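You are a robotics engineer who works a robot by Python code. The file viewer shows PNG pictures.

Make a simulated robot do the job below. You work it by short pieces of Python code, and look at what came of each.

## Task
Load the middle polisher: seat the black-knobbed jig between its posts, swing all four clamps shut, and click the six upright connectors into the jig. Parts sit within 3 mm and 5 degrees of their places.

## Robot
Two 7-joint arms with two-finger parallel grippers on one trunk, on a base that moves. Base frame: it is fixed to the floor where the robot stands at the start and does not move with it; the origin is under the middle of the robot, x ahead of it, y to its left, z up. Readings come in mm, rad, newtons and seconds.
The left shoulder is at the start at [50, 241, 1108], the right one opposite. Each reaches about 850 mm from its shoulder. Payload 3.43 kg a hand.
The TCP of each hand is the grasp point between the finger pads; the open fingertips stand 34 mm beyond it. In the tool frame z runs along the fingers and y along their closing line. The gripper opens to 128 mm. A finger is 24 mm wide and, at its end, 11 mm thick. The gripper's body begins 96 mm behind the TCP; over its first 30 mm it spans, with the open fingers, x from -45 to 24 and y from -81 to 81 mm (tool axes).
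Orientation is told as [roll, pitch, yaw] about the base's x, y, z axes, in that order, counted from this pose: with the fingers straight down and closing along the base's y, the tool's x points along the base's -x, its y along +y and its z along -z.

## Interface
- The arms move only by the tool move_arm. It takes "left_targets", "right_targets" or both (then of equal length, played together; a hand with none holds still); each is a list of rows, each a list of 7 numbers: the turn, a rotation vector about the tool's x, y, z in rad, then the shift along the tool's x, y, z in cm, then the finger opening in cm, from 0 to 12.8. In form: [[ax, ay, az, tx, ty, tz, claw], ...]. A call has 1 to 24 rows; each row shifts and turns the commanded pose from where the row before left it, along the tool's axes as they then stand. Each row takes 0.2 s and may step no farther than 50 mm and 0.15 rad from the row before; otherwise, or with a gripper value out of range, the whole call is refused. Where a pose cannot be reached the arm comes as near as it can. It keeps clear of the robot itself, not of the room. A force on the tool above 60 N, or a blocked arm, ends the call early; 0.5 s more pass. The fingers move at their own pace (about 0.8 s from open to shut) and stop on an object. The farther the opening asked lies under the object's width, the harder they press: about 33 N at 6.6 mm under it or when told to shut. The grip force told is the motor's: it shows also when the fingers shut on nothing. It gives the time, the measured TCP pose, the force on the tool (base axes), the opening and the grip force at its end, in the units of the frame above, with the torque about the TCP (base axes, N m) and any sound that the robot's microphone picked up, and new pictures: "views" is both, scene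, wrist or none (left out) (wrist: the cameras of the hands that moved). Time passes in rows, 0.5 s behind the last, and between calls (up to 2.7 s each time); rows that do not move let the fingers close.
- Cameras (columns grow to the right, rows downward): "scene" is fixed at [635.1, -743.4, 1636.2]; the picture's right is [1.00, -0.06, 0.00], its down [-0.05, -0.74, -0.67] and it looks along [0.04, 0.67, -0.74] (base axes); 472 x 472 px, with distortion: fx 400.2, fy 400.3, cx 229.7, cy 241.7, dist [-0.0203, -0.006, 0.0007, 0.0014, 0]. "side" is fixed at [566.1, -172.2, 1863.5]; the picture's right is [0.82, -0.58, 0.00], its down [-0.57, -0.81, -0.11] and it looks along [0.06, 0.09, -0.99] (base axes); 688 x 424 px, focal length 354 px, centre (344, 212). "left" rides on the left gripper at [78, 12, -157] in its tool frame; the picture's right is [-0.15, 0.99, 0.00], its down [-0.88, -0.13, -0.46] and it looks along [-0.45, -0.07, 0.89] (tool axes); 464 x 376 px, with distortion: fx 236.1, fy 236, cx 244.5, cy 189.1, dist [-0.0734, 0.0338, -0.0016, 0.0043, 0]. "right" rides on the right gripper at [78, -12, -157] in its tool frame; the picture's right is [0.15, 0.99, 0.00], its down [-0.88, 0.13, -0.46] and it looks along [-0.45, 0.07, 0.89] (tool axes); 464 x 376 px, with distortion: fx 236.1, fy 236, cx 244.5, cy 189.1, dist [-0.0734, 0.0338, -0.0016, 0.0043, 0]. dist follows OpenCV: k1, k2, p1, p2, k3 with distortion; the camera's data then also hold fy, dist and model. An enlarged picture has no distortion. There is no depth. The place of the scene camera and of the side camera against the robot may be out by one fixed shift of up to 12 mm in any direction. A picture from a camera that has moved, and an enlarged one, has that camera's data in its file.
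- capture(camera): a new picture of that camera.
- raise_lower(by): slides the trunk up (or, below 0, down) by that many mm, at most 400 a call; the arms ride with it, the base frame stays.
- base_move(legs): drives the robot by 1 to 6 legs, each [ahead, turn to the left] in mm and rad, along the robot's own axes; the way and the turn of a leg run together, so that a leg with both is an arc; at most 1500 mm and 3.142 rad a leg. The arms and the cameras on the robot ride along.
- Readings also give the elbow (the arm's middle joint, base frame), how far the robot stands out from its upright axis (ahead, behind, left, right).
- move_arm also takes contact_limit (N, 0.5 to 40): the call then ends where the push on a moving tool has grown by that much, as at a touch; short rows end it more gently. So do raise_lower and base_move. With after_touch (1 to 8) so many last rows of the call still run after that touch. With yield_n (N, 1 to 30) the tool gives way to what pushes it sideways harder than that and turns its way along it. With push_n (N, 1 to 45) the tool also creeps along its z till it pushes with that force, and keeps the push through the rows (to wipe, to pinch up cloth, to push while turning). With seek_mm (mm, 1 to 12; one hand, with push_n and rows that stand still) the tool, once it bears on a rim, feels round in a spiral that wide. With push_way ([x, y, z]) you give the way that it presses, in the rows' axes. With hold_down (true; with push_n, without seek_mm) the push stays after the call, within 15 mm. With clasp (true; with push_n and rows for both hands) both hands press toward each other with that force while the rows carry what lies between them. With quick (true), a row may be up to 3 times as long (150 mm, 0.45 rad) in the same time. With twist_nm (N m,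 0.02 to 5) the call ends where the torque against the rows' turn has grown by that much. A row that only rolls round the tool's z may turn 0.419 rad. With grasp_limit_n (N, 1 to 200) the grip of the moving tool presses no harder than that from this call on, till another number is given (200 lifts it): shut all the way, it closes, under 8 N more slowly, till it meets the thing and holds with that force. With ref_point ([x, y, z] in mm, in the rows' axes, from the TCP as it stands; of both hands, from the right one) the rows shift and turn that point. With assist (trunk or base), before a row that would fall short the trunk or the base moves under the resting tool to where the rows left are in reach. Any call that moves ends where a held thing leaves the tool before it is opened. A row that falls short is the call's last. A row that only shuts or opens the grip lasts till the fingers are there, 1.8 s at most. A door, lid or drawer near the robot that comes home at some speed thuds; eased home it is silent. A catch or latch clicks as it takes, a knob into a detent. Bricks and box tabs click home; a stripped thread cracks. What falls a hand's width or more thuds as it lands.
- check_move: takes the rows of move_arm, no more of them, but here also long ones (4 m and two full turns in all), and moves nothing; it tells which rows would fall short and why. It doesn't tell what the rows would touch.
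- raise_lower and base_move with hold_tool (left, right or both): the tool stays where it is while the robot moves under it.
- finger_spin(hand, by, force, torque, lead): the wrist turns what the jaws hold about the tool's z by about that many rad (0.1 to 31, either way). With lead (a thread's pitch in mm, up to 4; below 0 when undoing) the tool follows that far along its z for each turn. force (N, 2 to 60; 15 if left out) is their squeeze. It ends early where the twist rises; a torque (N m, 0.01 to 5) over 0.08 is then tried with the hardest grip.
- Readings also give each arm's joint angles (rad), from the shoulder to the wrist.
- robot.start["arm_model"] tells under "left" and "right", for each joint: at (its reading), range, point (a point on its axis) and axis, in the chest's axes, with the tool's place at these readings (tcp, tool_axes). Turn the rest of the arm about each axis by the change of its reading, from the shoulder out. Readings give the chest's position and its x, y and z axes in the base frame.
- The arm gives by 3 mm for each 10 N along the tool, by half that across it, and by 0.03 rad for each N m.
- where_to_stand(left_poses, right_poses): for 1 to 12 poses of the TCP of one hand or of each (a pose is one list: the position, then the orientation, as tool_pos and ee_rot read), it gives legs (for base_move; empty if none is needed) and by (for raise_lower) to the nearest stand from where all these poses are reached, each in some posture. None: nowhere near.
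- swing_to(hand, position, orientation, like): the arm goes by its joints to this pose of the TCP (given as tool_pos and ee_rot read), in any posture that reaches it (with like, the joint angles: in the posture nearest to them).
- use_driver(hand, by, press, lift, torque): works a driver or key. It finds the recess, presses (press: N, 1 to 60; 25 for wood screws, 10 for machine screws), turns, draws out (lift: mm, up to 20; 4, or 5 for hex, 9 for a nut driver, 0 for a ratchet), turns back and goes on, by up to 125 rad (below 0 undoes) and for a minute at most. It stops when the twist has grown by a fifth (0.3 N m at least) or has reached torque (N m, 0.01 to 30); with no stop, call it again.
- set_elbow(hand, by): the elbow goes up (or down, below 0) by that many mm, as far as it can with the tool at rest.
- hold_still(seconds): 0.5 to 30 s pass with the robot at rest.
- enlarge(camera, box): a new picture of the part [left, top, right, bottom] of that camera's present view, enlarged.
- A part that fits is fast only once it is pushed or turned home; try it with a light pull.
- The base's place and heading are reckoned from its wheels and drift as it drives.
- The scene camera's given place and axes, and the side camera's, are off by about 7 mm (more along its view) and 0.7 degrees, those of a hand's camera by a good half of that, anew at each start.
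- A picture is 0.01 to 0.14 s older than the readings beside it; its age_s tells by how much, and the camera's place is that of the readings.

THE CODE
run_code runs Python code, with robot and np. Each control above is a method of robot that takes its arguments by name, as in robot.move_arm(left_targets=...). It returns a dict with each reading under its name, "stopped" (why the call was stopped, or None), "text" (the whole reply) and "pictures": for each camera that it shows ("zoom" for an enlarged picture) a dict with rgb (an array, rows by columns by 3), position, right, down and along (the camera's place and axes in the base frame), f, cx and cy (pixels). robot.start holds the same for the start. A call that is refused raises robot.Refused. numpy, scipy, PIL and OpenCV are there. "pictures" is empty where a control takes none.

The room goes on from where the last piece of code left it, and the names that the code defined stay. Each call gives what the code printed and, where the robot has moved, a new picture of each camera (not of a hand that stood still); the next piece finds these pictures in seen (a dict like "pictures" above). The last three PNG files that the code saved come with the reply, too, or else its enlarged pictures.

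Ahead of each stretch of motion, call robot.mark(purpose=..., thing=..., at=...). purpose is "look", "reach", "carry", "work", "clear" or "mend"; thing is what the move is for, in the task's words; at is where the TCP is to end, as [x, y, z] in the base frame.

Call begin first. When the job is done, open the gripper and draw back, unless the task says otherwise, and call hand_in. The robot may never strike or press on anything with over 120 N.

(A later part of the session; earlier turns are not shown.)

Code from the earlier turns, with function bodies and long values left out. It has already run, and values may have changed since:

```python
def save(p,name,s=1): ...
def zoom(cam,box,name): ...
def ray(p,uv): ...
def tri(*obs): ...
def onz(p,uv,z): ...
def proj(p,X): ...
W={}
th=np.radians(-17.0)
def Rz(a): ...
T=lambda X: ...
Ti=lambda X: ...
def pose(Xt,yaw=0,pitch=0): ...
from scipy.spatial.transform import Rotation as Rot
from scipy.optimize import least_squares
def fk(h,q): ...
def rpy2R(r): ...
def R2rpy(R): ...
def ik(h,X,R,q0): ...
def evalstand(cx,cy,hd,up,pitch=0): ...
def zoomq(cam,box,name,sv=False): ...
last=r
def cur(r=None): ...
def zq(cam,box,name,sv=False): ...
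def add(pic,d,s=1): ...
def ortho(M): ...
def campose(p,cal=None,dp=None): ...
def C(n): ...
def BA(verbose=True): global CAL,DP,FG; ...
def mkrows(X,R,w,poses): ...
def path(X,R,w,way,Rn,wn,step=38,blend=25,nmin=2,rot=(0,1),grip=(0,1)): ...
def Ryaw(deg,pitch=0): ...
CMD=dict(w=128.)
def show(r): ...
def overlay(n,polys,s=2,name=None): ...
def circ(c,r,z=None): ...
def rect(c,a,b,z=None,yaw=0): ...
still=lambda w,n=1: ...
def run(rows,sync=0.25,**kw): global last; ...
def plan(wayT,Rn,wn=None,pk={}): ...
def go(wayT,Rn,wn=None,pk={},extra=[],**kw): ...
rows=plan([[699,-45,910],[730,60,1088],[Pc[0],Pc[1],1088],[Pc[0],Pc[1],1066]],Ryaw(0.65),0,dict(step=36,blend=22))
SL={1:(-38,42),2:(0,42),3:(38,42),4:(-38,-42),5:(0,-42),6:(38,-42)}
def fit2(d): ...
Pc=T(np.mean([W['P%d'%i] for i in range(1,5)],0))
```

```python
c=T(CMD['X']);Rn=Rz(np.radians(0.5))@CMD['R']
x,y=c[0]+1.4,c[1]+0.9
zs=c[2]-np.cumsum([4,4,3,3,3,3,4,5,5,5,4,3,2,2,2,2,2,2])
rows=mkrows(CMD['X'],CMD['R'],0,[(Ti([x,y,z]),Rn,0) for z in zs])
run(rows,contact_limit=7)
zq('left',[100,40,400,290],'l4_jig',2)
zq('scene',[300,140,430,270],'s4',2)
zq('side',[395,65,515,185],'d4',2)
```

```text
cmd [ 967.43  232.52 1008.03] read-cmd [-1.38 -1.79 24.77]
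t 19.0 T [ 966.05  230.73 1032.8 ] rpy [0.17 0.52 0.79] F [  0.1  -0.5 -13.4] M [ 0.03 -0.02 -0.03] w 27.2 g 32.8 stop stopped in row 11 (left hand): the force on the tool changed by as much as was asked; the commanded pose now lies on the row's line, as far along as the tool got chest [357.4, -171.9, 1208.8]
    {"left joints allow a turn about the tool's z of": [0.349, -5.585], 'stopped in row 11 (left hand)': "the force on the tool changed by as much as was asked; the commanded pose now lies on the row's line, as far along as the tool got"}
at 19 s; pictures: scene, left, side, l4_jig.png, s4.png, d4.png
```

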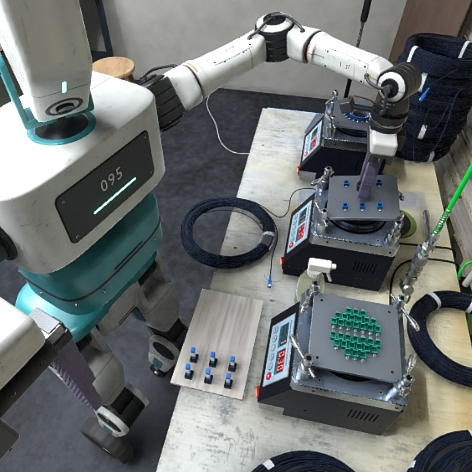

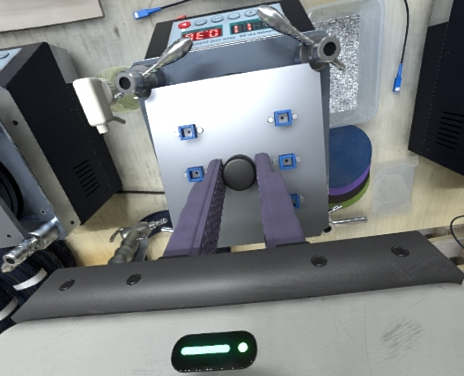

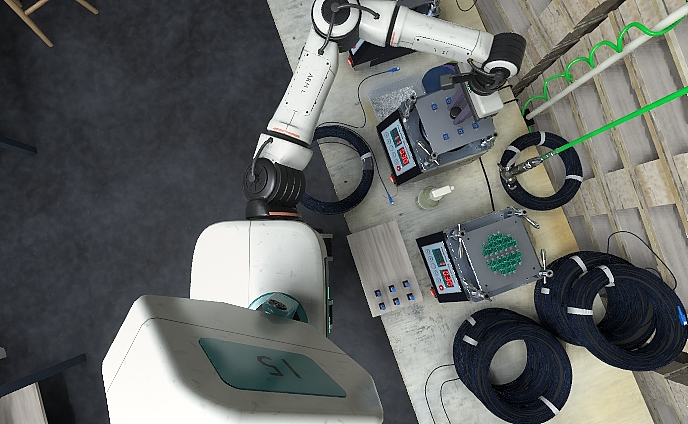

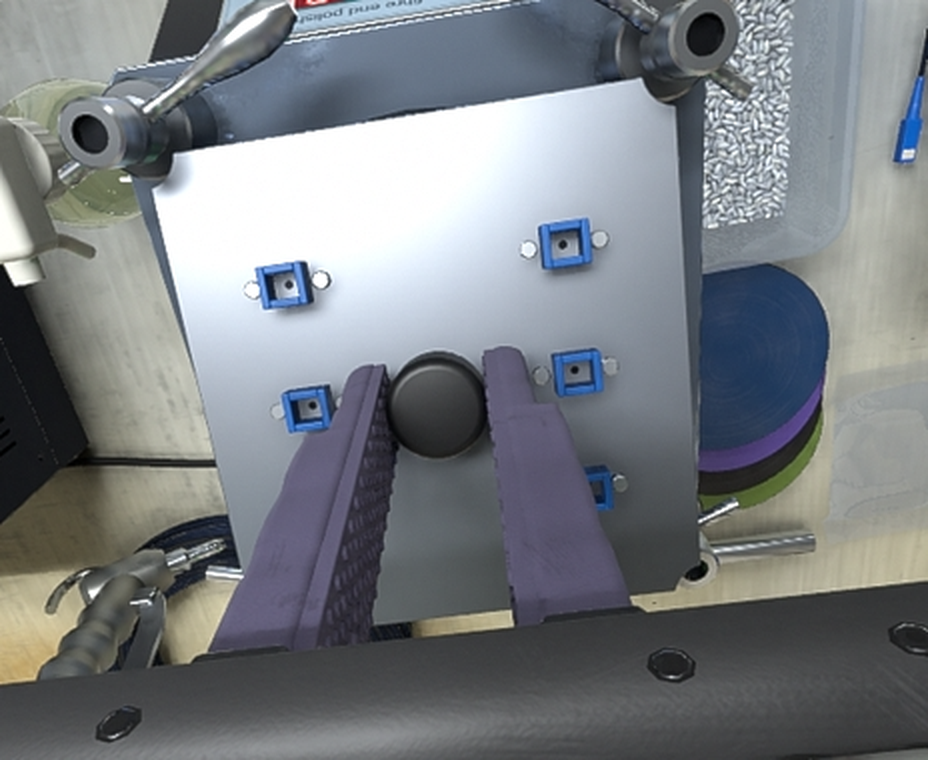

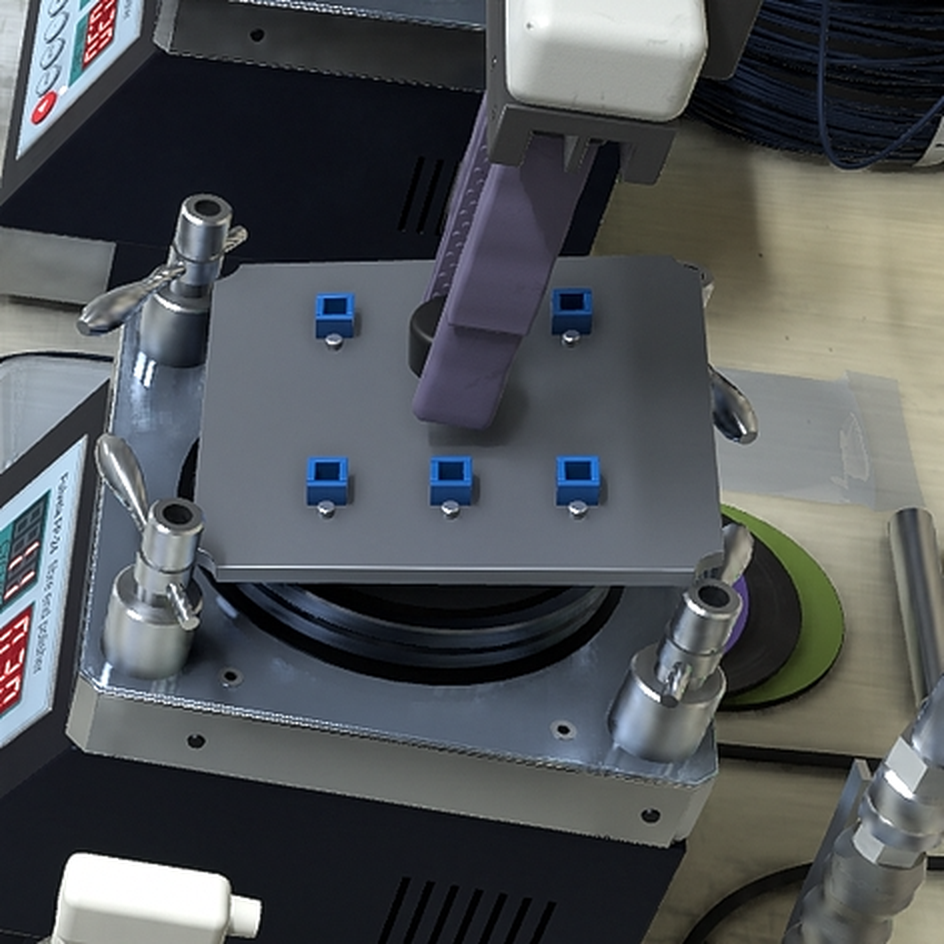

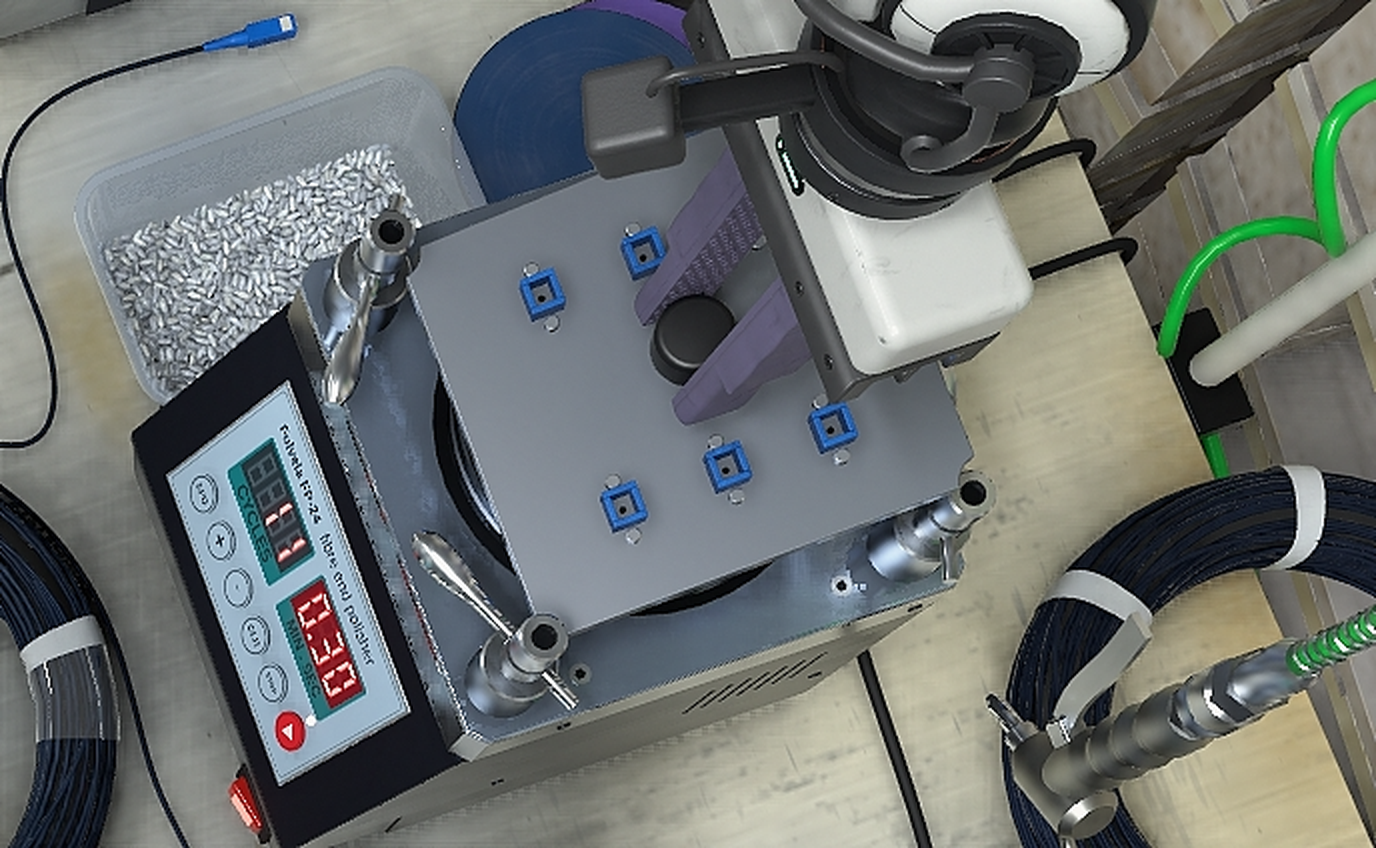

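```python
def fitjig(obs,x0,extra={}):
    def f(x):
        R=Rz(th)@Rot.from_euler('xyz',x[3:],degrees=True).as_matrix();c=Ti(x[:3]);r=[]
        for n,d in obs.items():
            p=C(n)
            for i,uv in d.items(): r.append(proj(p,c+R@(np.r_[SL[i],0] if i in SL else extra[i]))[0]-np.array(uv)/2)
        return np.concatenate(r)
    s=least_squares(f,x0);print('jig',s.x,'res',np.abs(s.fun).max().round(2));return s.x
o4={'s4':{1:(335.5,303.5),3:(573,298),4:(328,469),5:(451.5,468.5),6:(578.5,468)},'d4':{1:(543.5,292),2:(645,251),4:(626,506),5:(730,465.5),6:(835.5,424.5)},'l4_jig':{1:(567,244.5),2:(579,373),4:(282.5,287),5:(307,412)}}
j4=fitjig(o4,[966,231,995,0,-12,0]);fitjig({k:o4[k] for k in('s4','d4')},j4);fitjig({'l4_jig':o4['l4_jig']},j4)
def zat(cam,Xt,half,name,sv=2):
    p=dict(robot.start['pictures'][cam]);p['cam']=cam;p['tcp'],p['R']=cur();u,v=proj(C(p),Ti(Xt))[0]
    H,Wd=p['rgb'].shape[:2];hx=half*Wd/H
    u=np.clip(u,hx,Wd-hx);v=np.clip(v,half,H-half)
    return zq(cam,[u-hx,v-half,u+hx,v+half],name,sv)
zat('side',T(W['P4']),18,'d4_p4',1.5)
zat('scene',T(W['P4']),20,'s4_p4',1.5)
_=zat('left',T(W['P2']),20,'l4_p2',2)
```

```text
jig [967.11 231.13 997.03   0.17 -12.23   0.93] res 2.09
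jig [967.26 230.79 997.61   0.17 -12.16   0.8 ] res 0.86
jig [967.47 231.32 993.47  -2.32 -11.56   0.87] res 0.27
at 19 s; pictures: d4_p4.png, s4_p4.png, l4_p2.png
```

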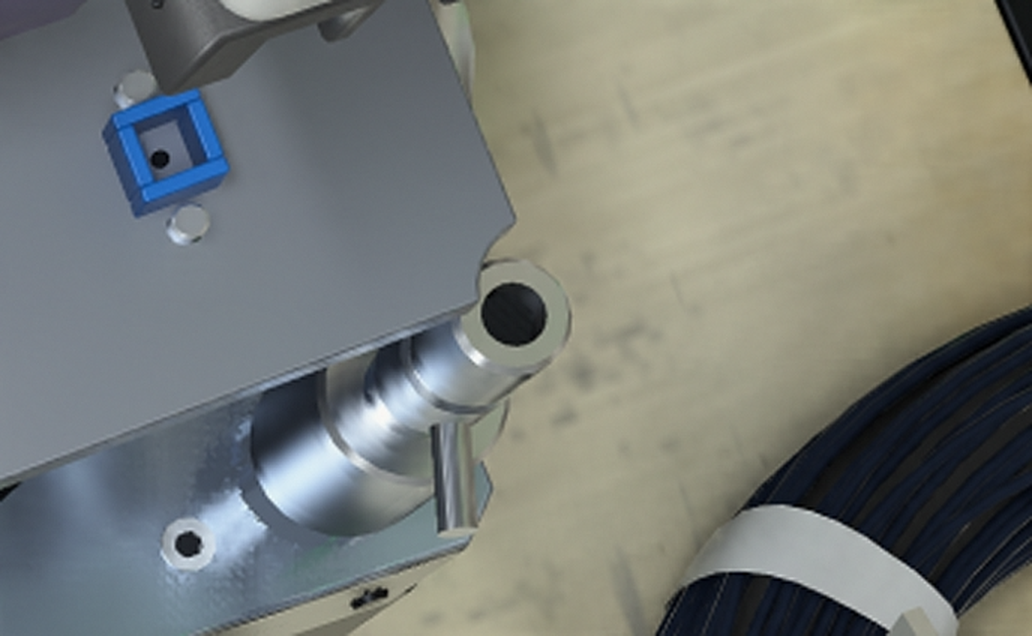

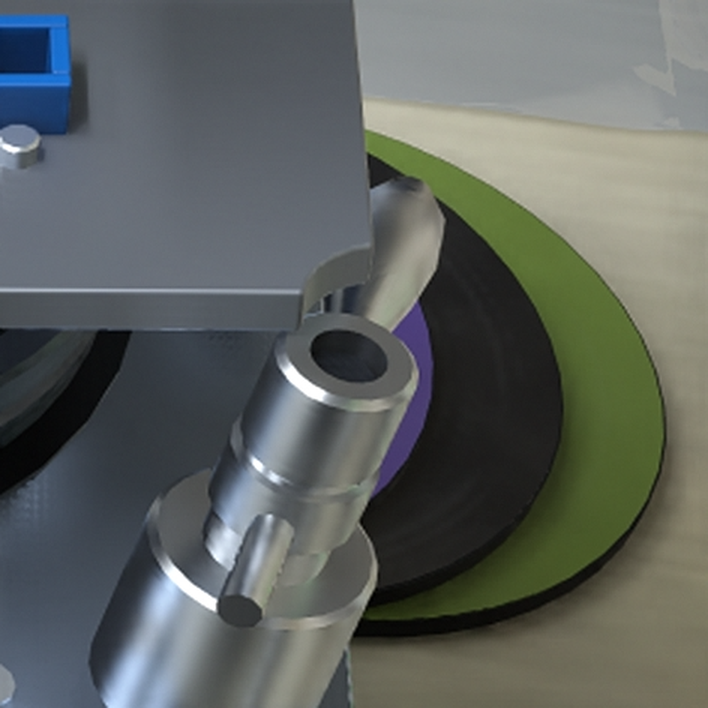

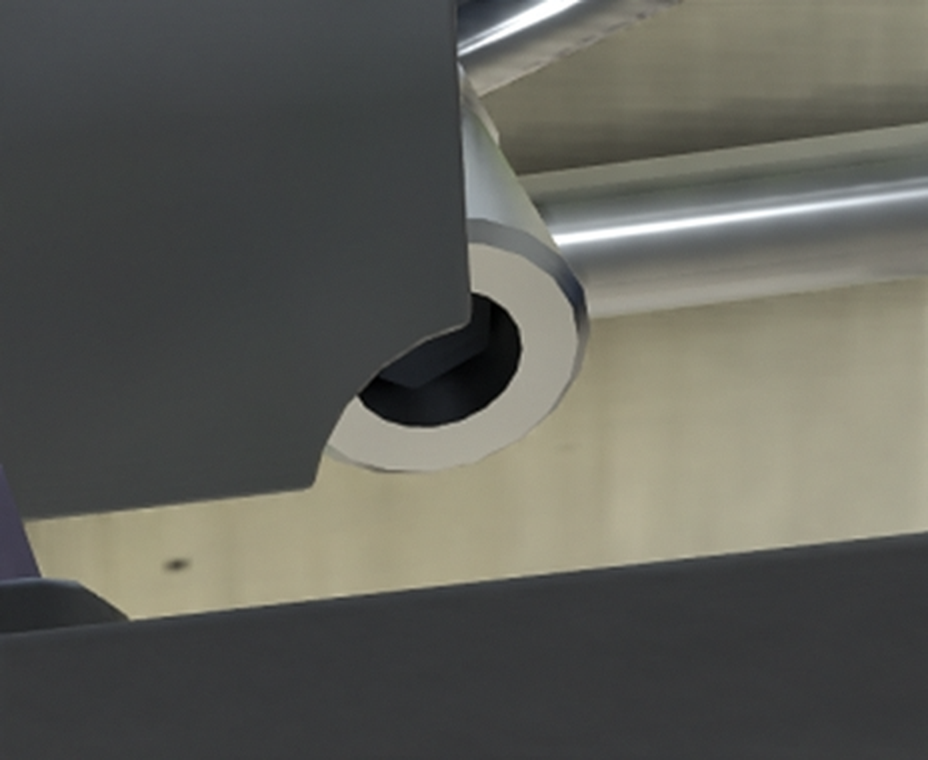

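```python
Jc=T(np.mean([W['S%d'%i] for i in range(1,7)],0))
J={}
for n,o in dict(J3b=[('l2_jig',(69.5,48)),('l1_jig',(75,25.5)),('d_jig2',(238,393)),('s_jig2',(3,326)),('s2',(4.5,341.5))],J3a=[('l2_jig',(59,68.5)),('l1_jig',(62,48)),('d_jig2',(260,404)),('s_jig2',(17,349)),('s2',(17.5,365.5))],
  J1b=[('l2_jig',(330,6.5)),('d_jig2',(153,134)),('s_jig2',(97,51))],J1a=[('l2_jig',(348,22)),('d_jig2',(163,113)),('s_jig2',(125,37))],
  J2a=[('l2_jig',(346,252)),('d_jig2',(425,26)),('s_jig2',(440,100))],J2b=[('l2_jig',(333.5,263.5)),('d_jig2',(448,37)),('s_jig2',(453,122))],
  J4b=[('l0_jig',(252,321.5)),('d_jig2',(536,292)),('s_jig2',(392,411))],J4a=[('l0_jig',(238,316)),('d_jig2',(526,316)),('s_jig2',(364,427))]).items():
    X,e=tri(*[(C(a),b) for a,b in o]);J[n]=T(X)-Jc;print(n,J[n],e)
print([T(W['P%d'%i])-Pc for i in range(1,5)])
polys=[circ(Pc,64,z) for z in (958,)]+[circ(T(W['P%d'%i]),r,z) for i in range(1,5) for r,z in((8.6,993.3),(15.5,957.5))]
overlay('s_pol',polys);_=overlay('d_pol',polys);_=overlay('l0_pol',polys)
```

```text
J3b [-79.31 -68.6  -10.53] [0.2, 0.3, 0.3, 0.6, 0.4]
J3a [-70.62 -77.44  -9.93] [0.3, 0.3, 0.4, 0.6, 0.5]
J1b [-79.21  67.91 -10.07] [0.4, 0.2, 0.4]
J1a [-70.36  76.89  -9.36] [0.6, 0.7, 1.0]
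J2a [71.31 77.46 -9.91] [0.7, 1.0, 0.8]
J2b [79.71 68.38 -9.86] [1.1, 0.6, 0.6]
J4b [ 80.22 -68.22 -11.57] [0.3, 0.1, 0.3]
J4a [ 70.99 -77.63 -10.72] [0.4, 0.3, 0.4]
[array([-82.38,  78.31,  -0.05]), array([80.6 , 79.8 , -0.03]), array([-80.69, -80.07,   0.11]), array([ 82.47, -78.04,  -0.04])]
at 19 s; pictures: s_pol.png, d_pol.png, l0_pol.png
```

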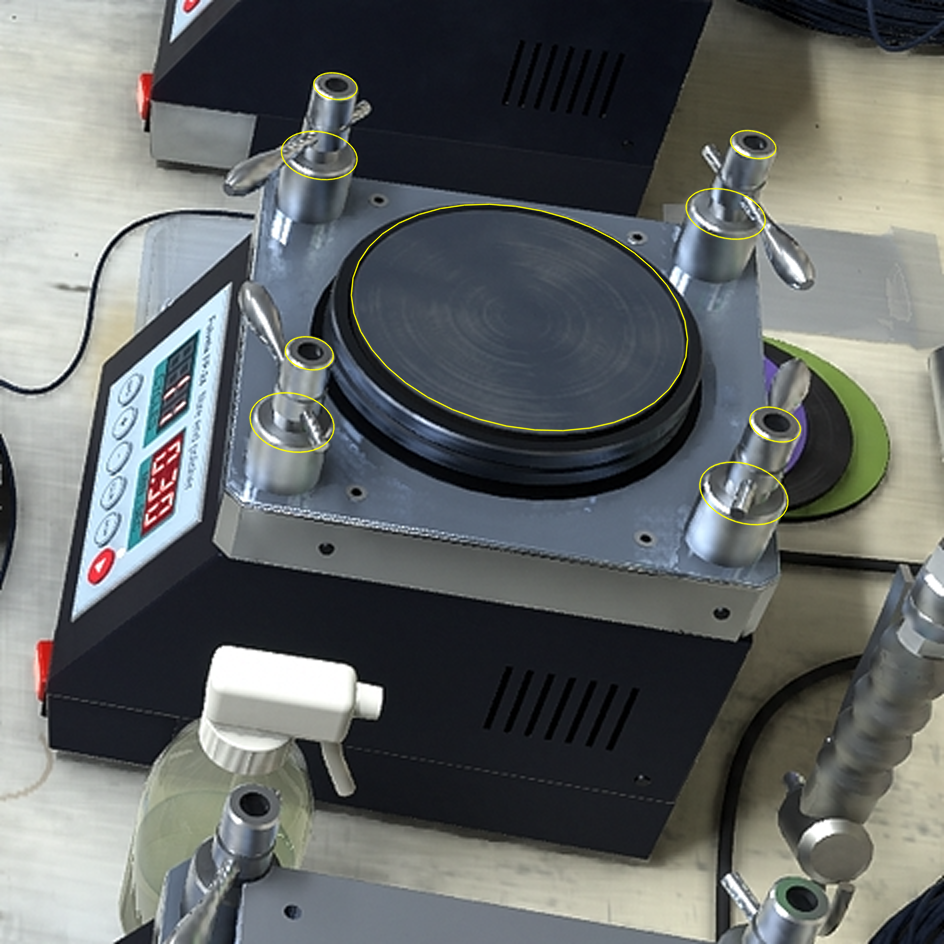

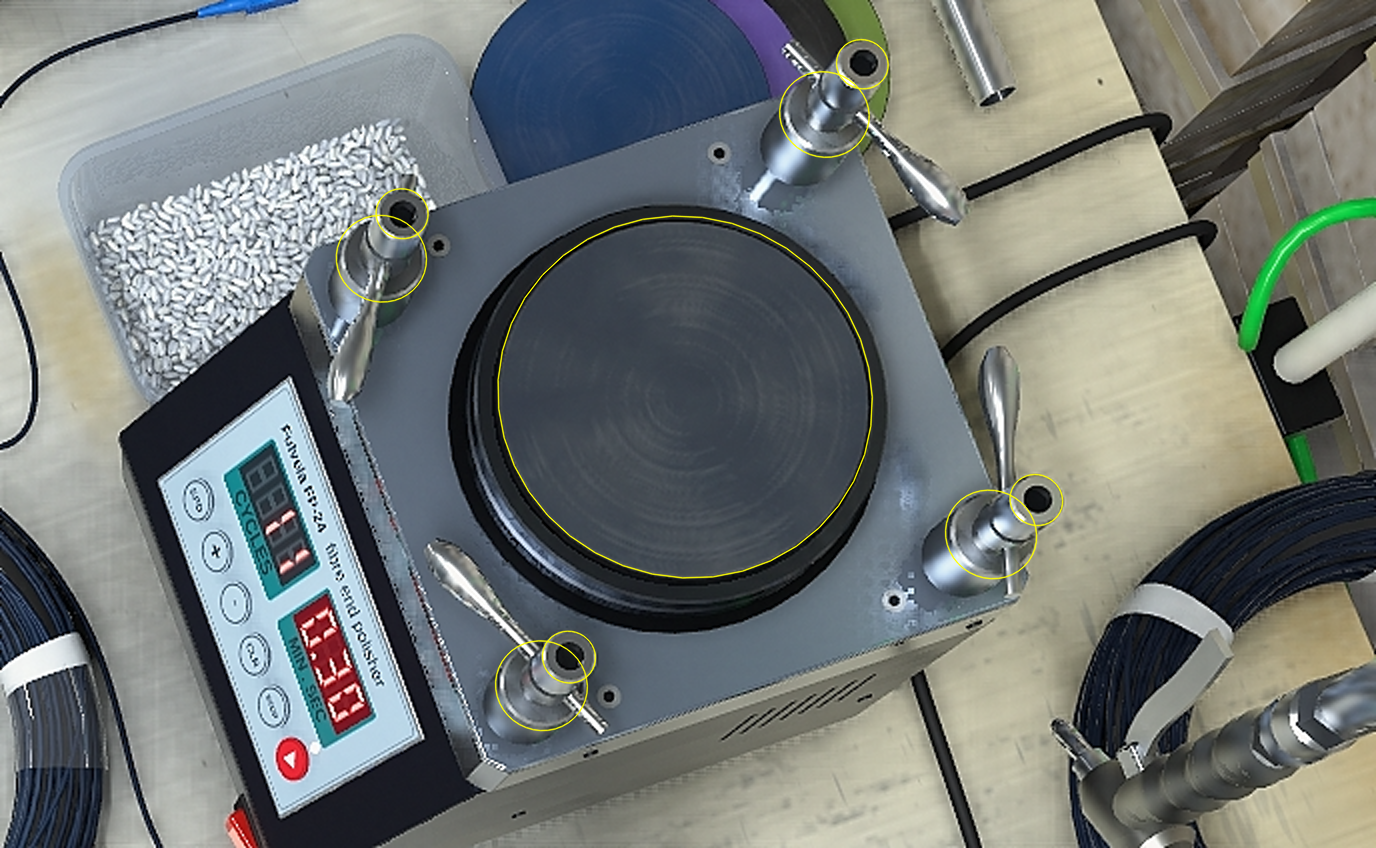

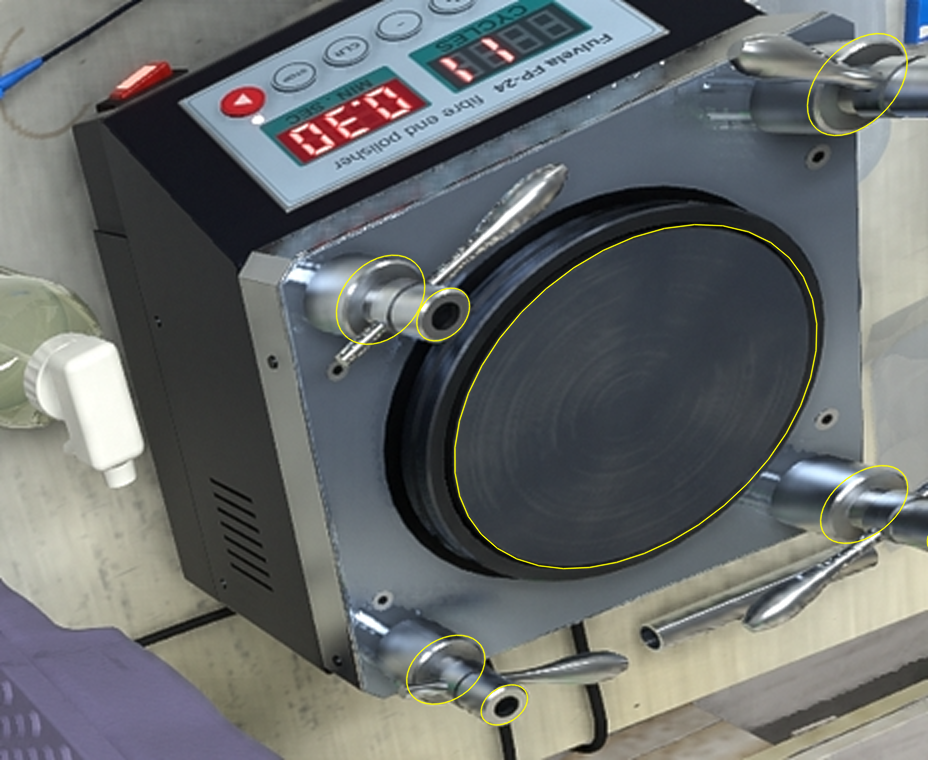

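```python
robot.mark(purpose="mend",thing="black-knobbed jig",at=[float(v) for v in Ti([972,231,1015])])
Xc0,Rc0=CMD['X'].copy(),CMD['R'].copy()
m0=np.array([970.2,231.1,981.1])
def jp(ang,dx,dz,dy=0.05,dyaw=-0.2):
    Q=Rz(th)@Rz(np.radians(dyaw))@Rot.from_euler('y',ang,degrees=True).as_matrix()@Rz(-th)
    return Ti(m0+[dx,dy,dz])+Q@(Xc0-Ti(m0)),Q@Rc0,0
dzf=lambda a:-75*(np.sin(np.radians(12.2))-np.sin(np.radians(12.2-a)))
ps=[jp(0,-2,0.7),jp(0,-4.2,0.7),jp(0,-5.2,0.3)]+[jp(a,-5.2,dzf(a)) for a in (0.5,1.2,2,2.8,3.6,4.4)]
run(mkrows(CMD['X'],CMD['R'],0,ps),contact_limit=3.5)
zq('left',[100,20,400,270],'l5_jig',2)
zq('scene',[300,140,430,270],'s5',2)
_=zq('side',[395,65,515,185],'d5',2)
```

```text
cmd [ 964.83  230.78 1027.3 ] read-cmd [0.44 1.49 1.1 ]
t 21.3 T [ 965.27  232.27 1028.4 ] rpy [-0.06  4.41  0.79] F [  0.8  -0.4 -13.8] M [-0.    0.04  0.  ] w 27.2 g 33.1 stop None chest [357.5, -171.8, 1208.8]
    {"left joints allow a turn about the tool's z of": [0.349, -5.585]}
at 21 s; pictures: scene, left, side, l5_jig.png, s5.png, d5.png
```

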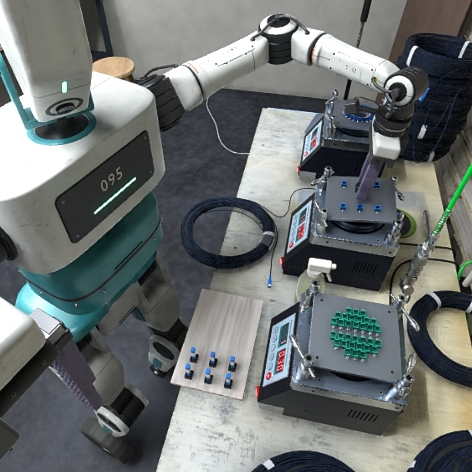

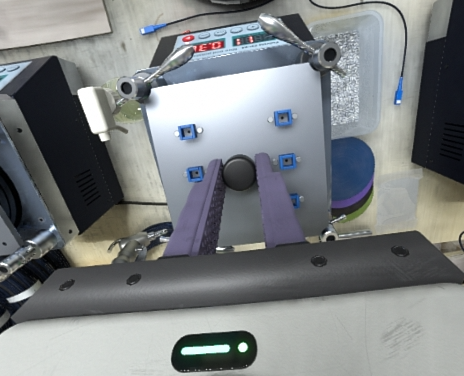

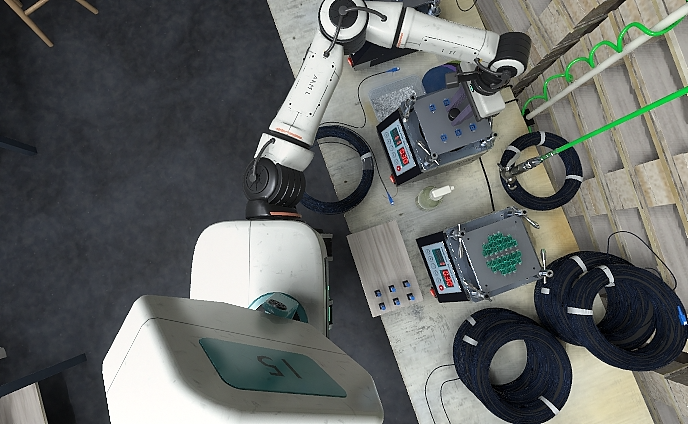

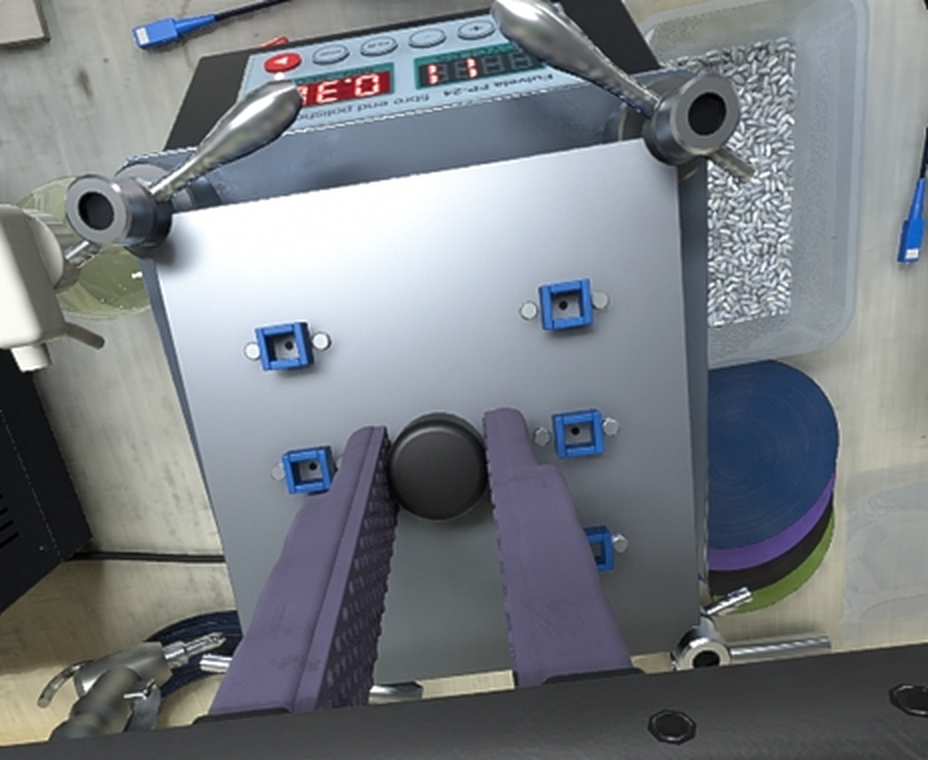

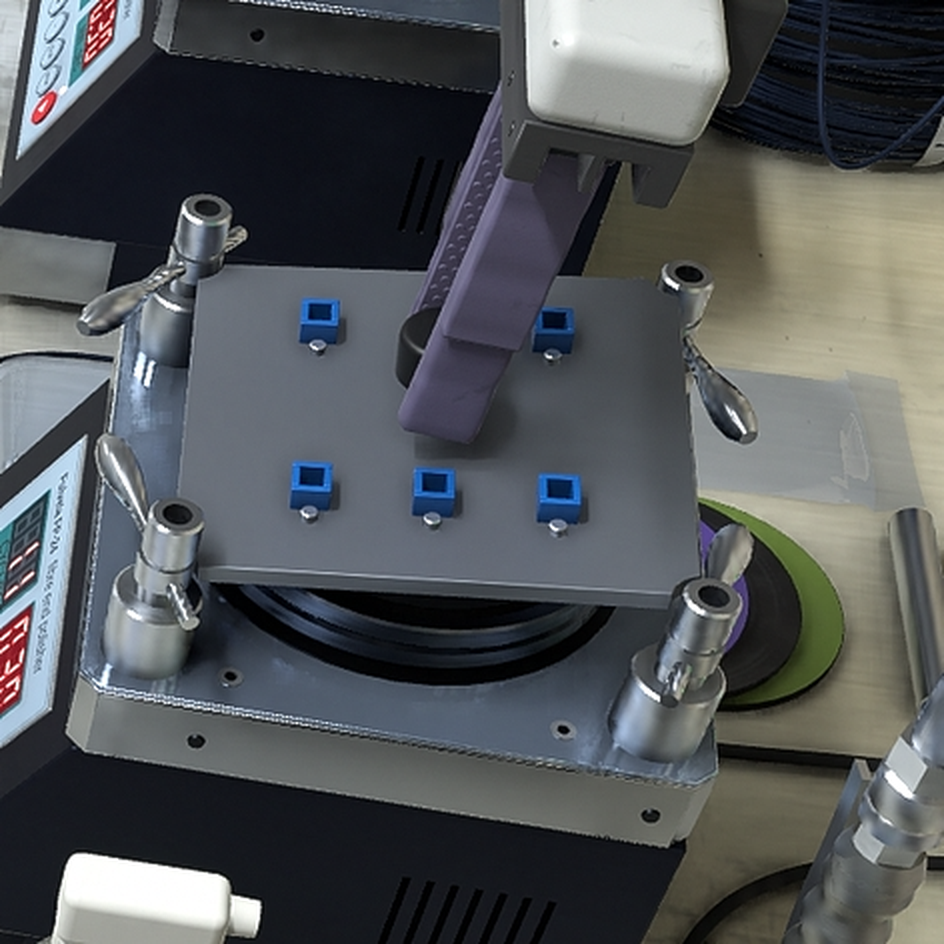

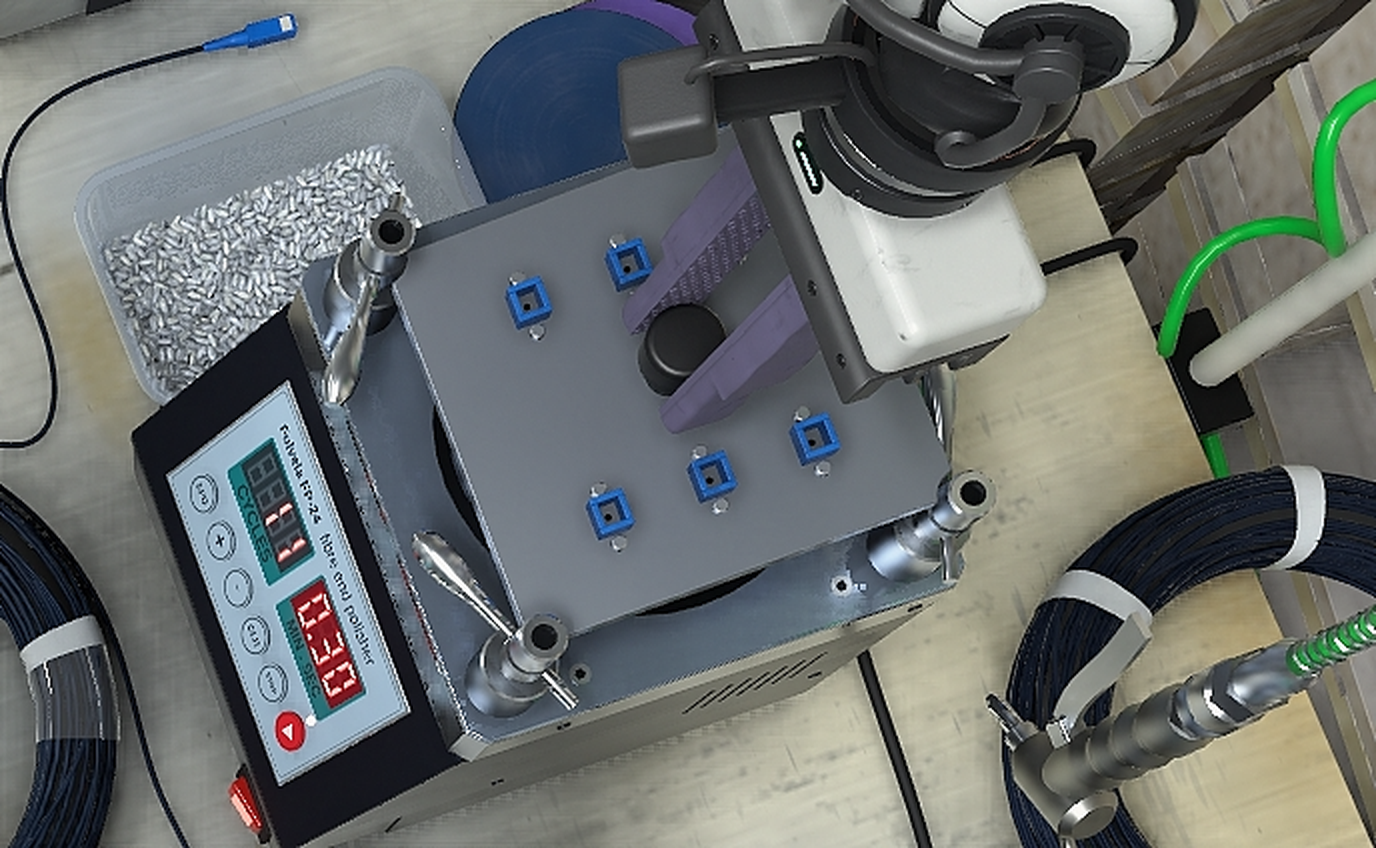

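```python
o5={'s5':{1:(321.5,308.5),3:(555.5,317),4:(313,474),5:(435,480),6:(560,485.5)},'d5':{1:(530,299),2:(630.5,261),4:(612.5,512),5:(714.5,473.5),6:(817.5,435.5)}}
j5=fitjig(o5,j4)
print(j5[:3]+Rot.from_euler('xyz',j5[3:],degrees=True).apply([0,0,-14]))
```

```text
jig [963.57 230.94 991.62   0.04  -7.91   0.81] res 0.93
[965.49 230.98 977.76]
at 21 s; pictures: none, as the robot has not moved
```

```python
robot.mark(purpose="carry",thing="black-knobbed jig",at=[float(v) for v in Ti([972,231,1012])])
CMD['X'],CMD['R'],_=ps[-1]
ps=[jp(a,-5.3,dzf(a),0.15,-0.3) for a in (5.5,6.8,8.1,9.4,10.7,11.7,12.3)]+[jp(12.3,-5.3,dzf(12.3)-d,0.15,-0.3) for d in (1.5,3,4.5,6,7,8,9,10)]
run(mkrows(CMD['X'],CMD['R'],0,ps),contact_limit=8)
zq('left',[100,20,400,270],'l6_jig',2)
zq('scene',[300,140,430,270],'s6',2)
_=zq('side',[395,65,515,185],'d6',2)
```

```text
cmd [ 971.86  230.84 1006.52] read-cmd [1.55 1.82 6.28]
t 24.9 T [ 973.41  232.66 1012.8 ] rpy [ 0.   12.03  0.56] F [-1.  -0.9 -9.7] M [-0.04 -0.03  0.06] w 27.2 g 32.8 stop stopped in row 15 (left hand): the force on the tool changed by as much as was asked; the commanded pose now lies on the row's line, as far along as the tool got chest [357.0, -172.0, 1208.8]
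    {"left joints allow a turn about the tool's z of": [0.349, -5.76], 'stopped in row 15 (left hand)': "the force on the tool changed by as much as was asked; the commanded pose now lies on the row's line, as far along as the tool got"}
at 25 s; pictures: scene, left, side, l6_jig.png, s6.png, d6.png
```

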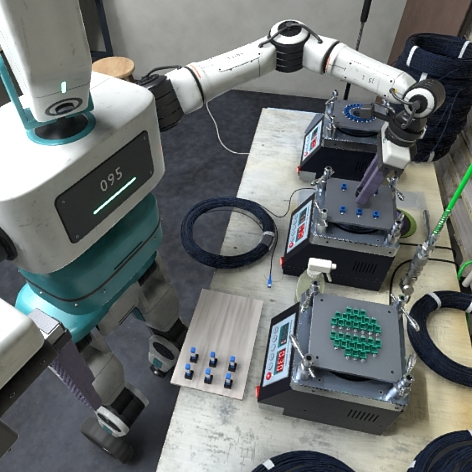

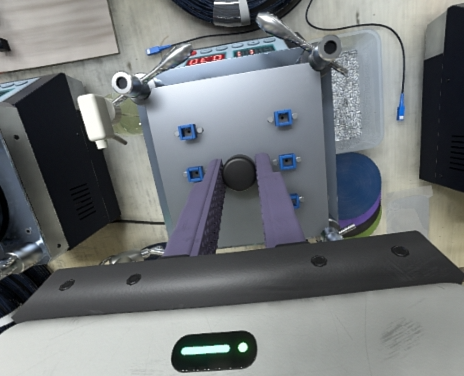

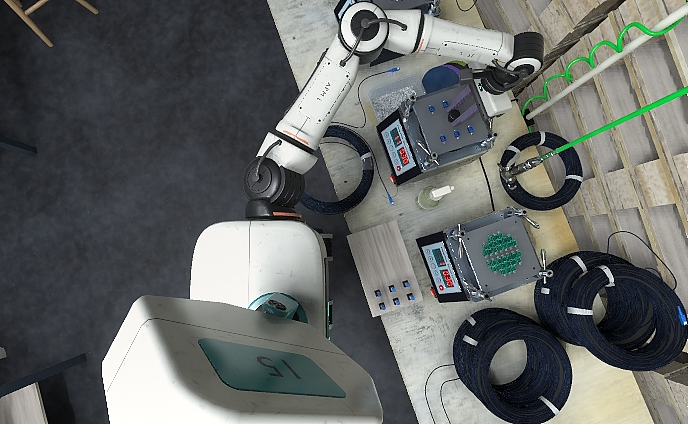

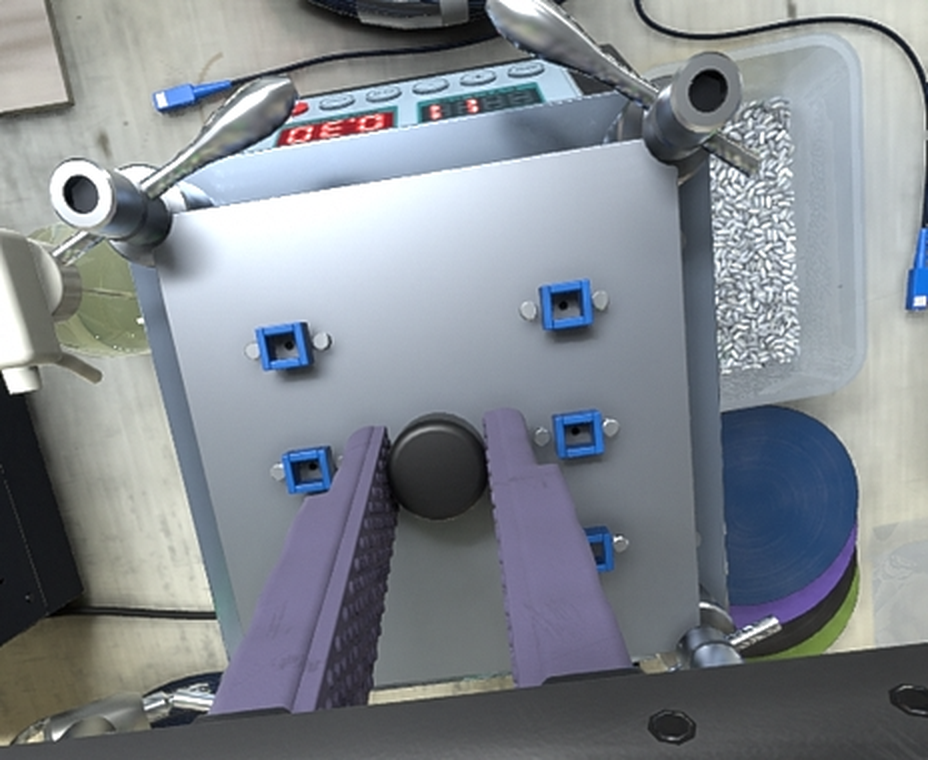

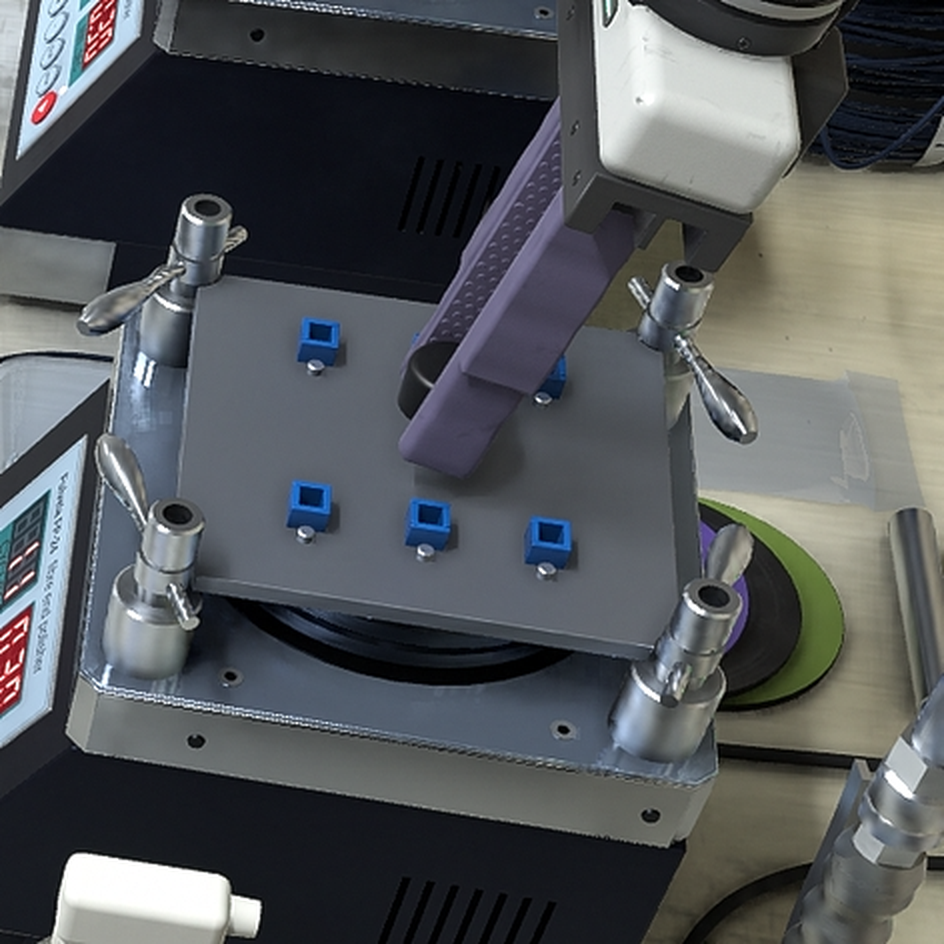

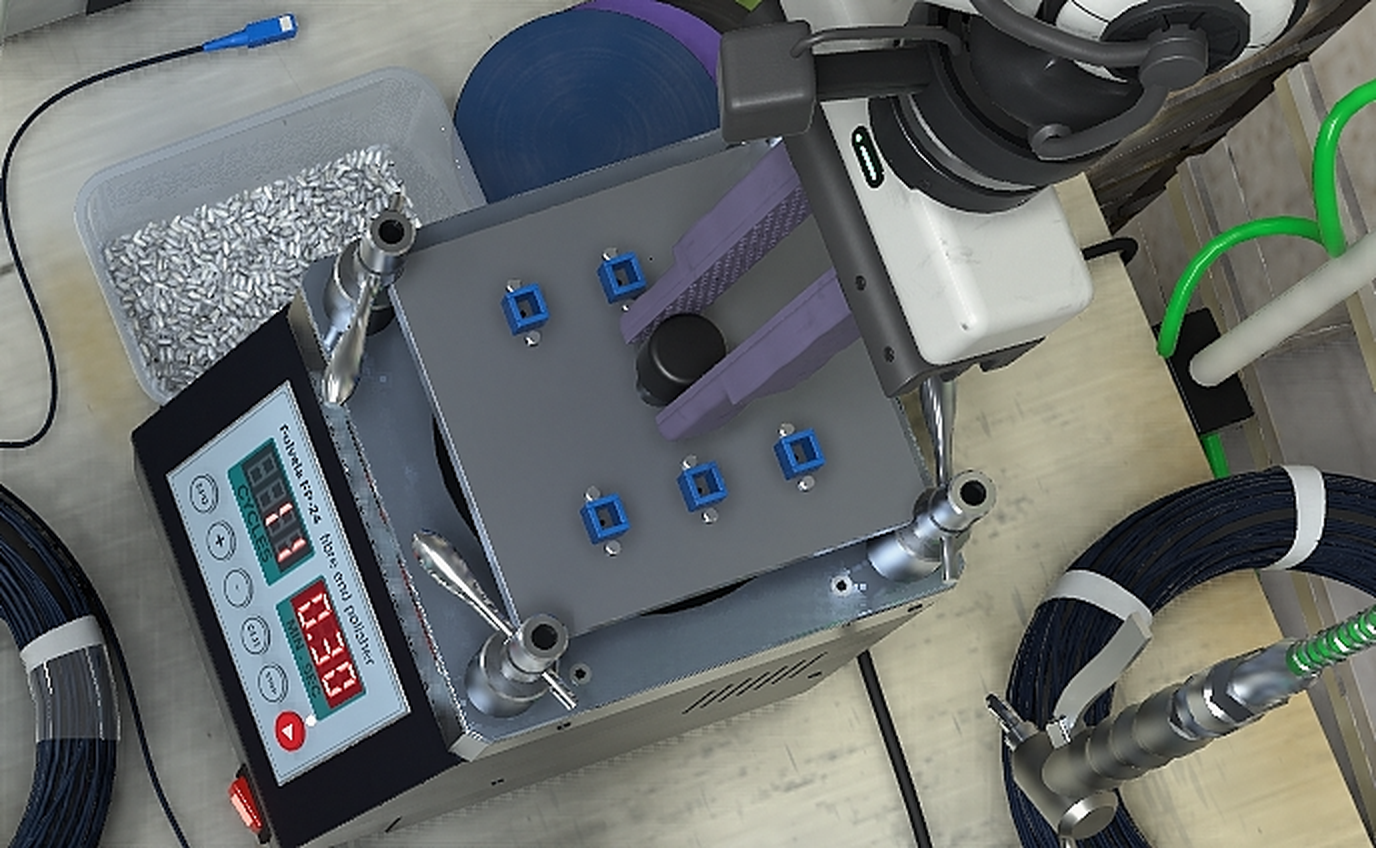

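```python
o6={'s6':{1:(320.5,328),4:(311,493),5:(430,511),6:(550,529.5)},'d6':{1:(529.5,304.5),2:(626,272),4:(608.5,515),5:(706.5,482),6:(803,450)}}
j6=fitjig(o6,j5)
zat('scene',T(W['P3'])+[5,20,-20],22,'s6_p3',2)
zat('left',T(W['P3'])+[0,15,-20],35,'l6_p3',2)
_=zat('left',T(W['P1'])+[-5,-15,-20],40,'l6_p1',2)
```

```text
jig [965.75 231.9  977.35   0.06   0.09   0.5 ] res 0.58
at 25 s; pictures: s6_p3.png, l6_p3.png, l6_p1.png
```

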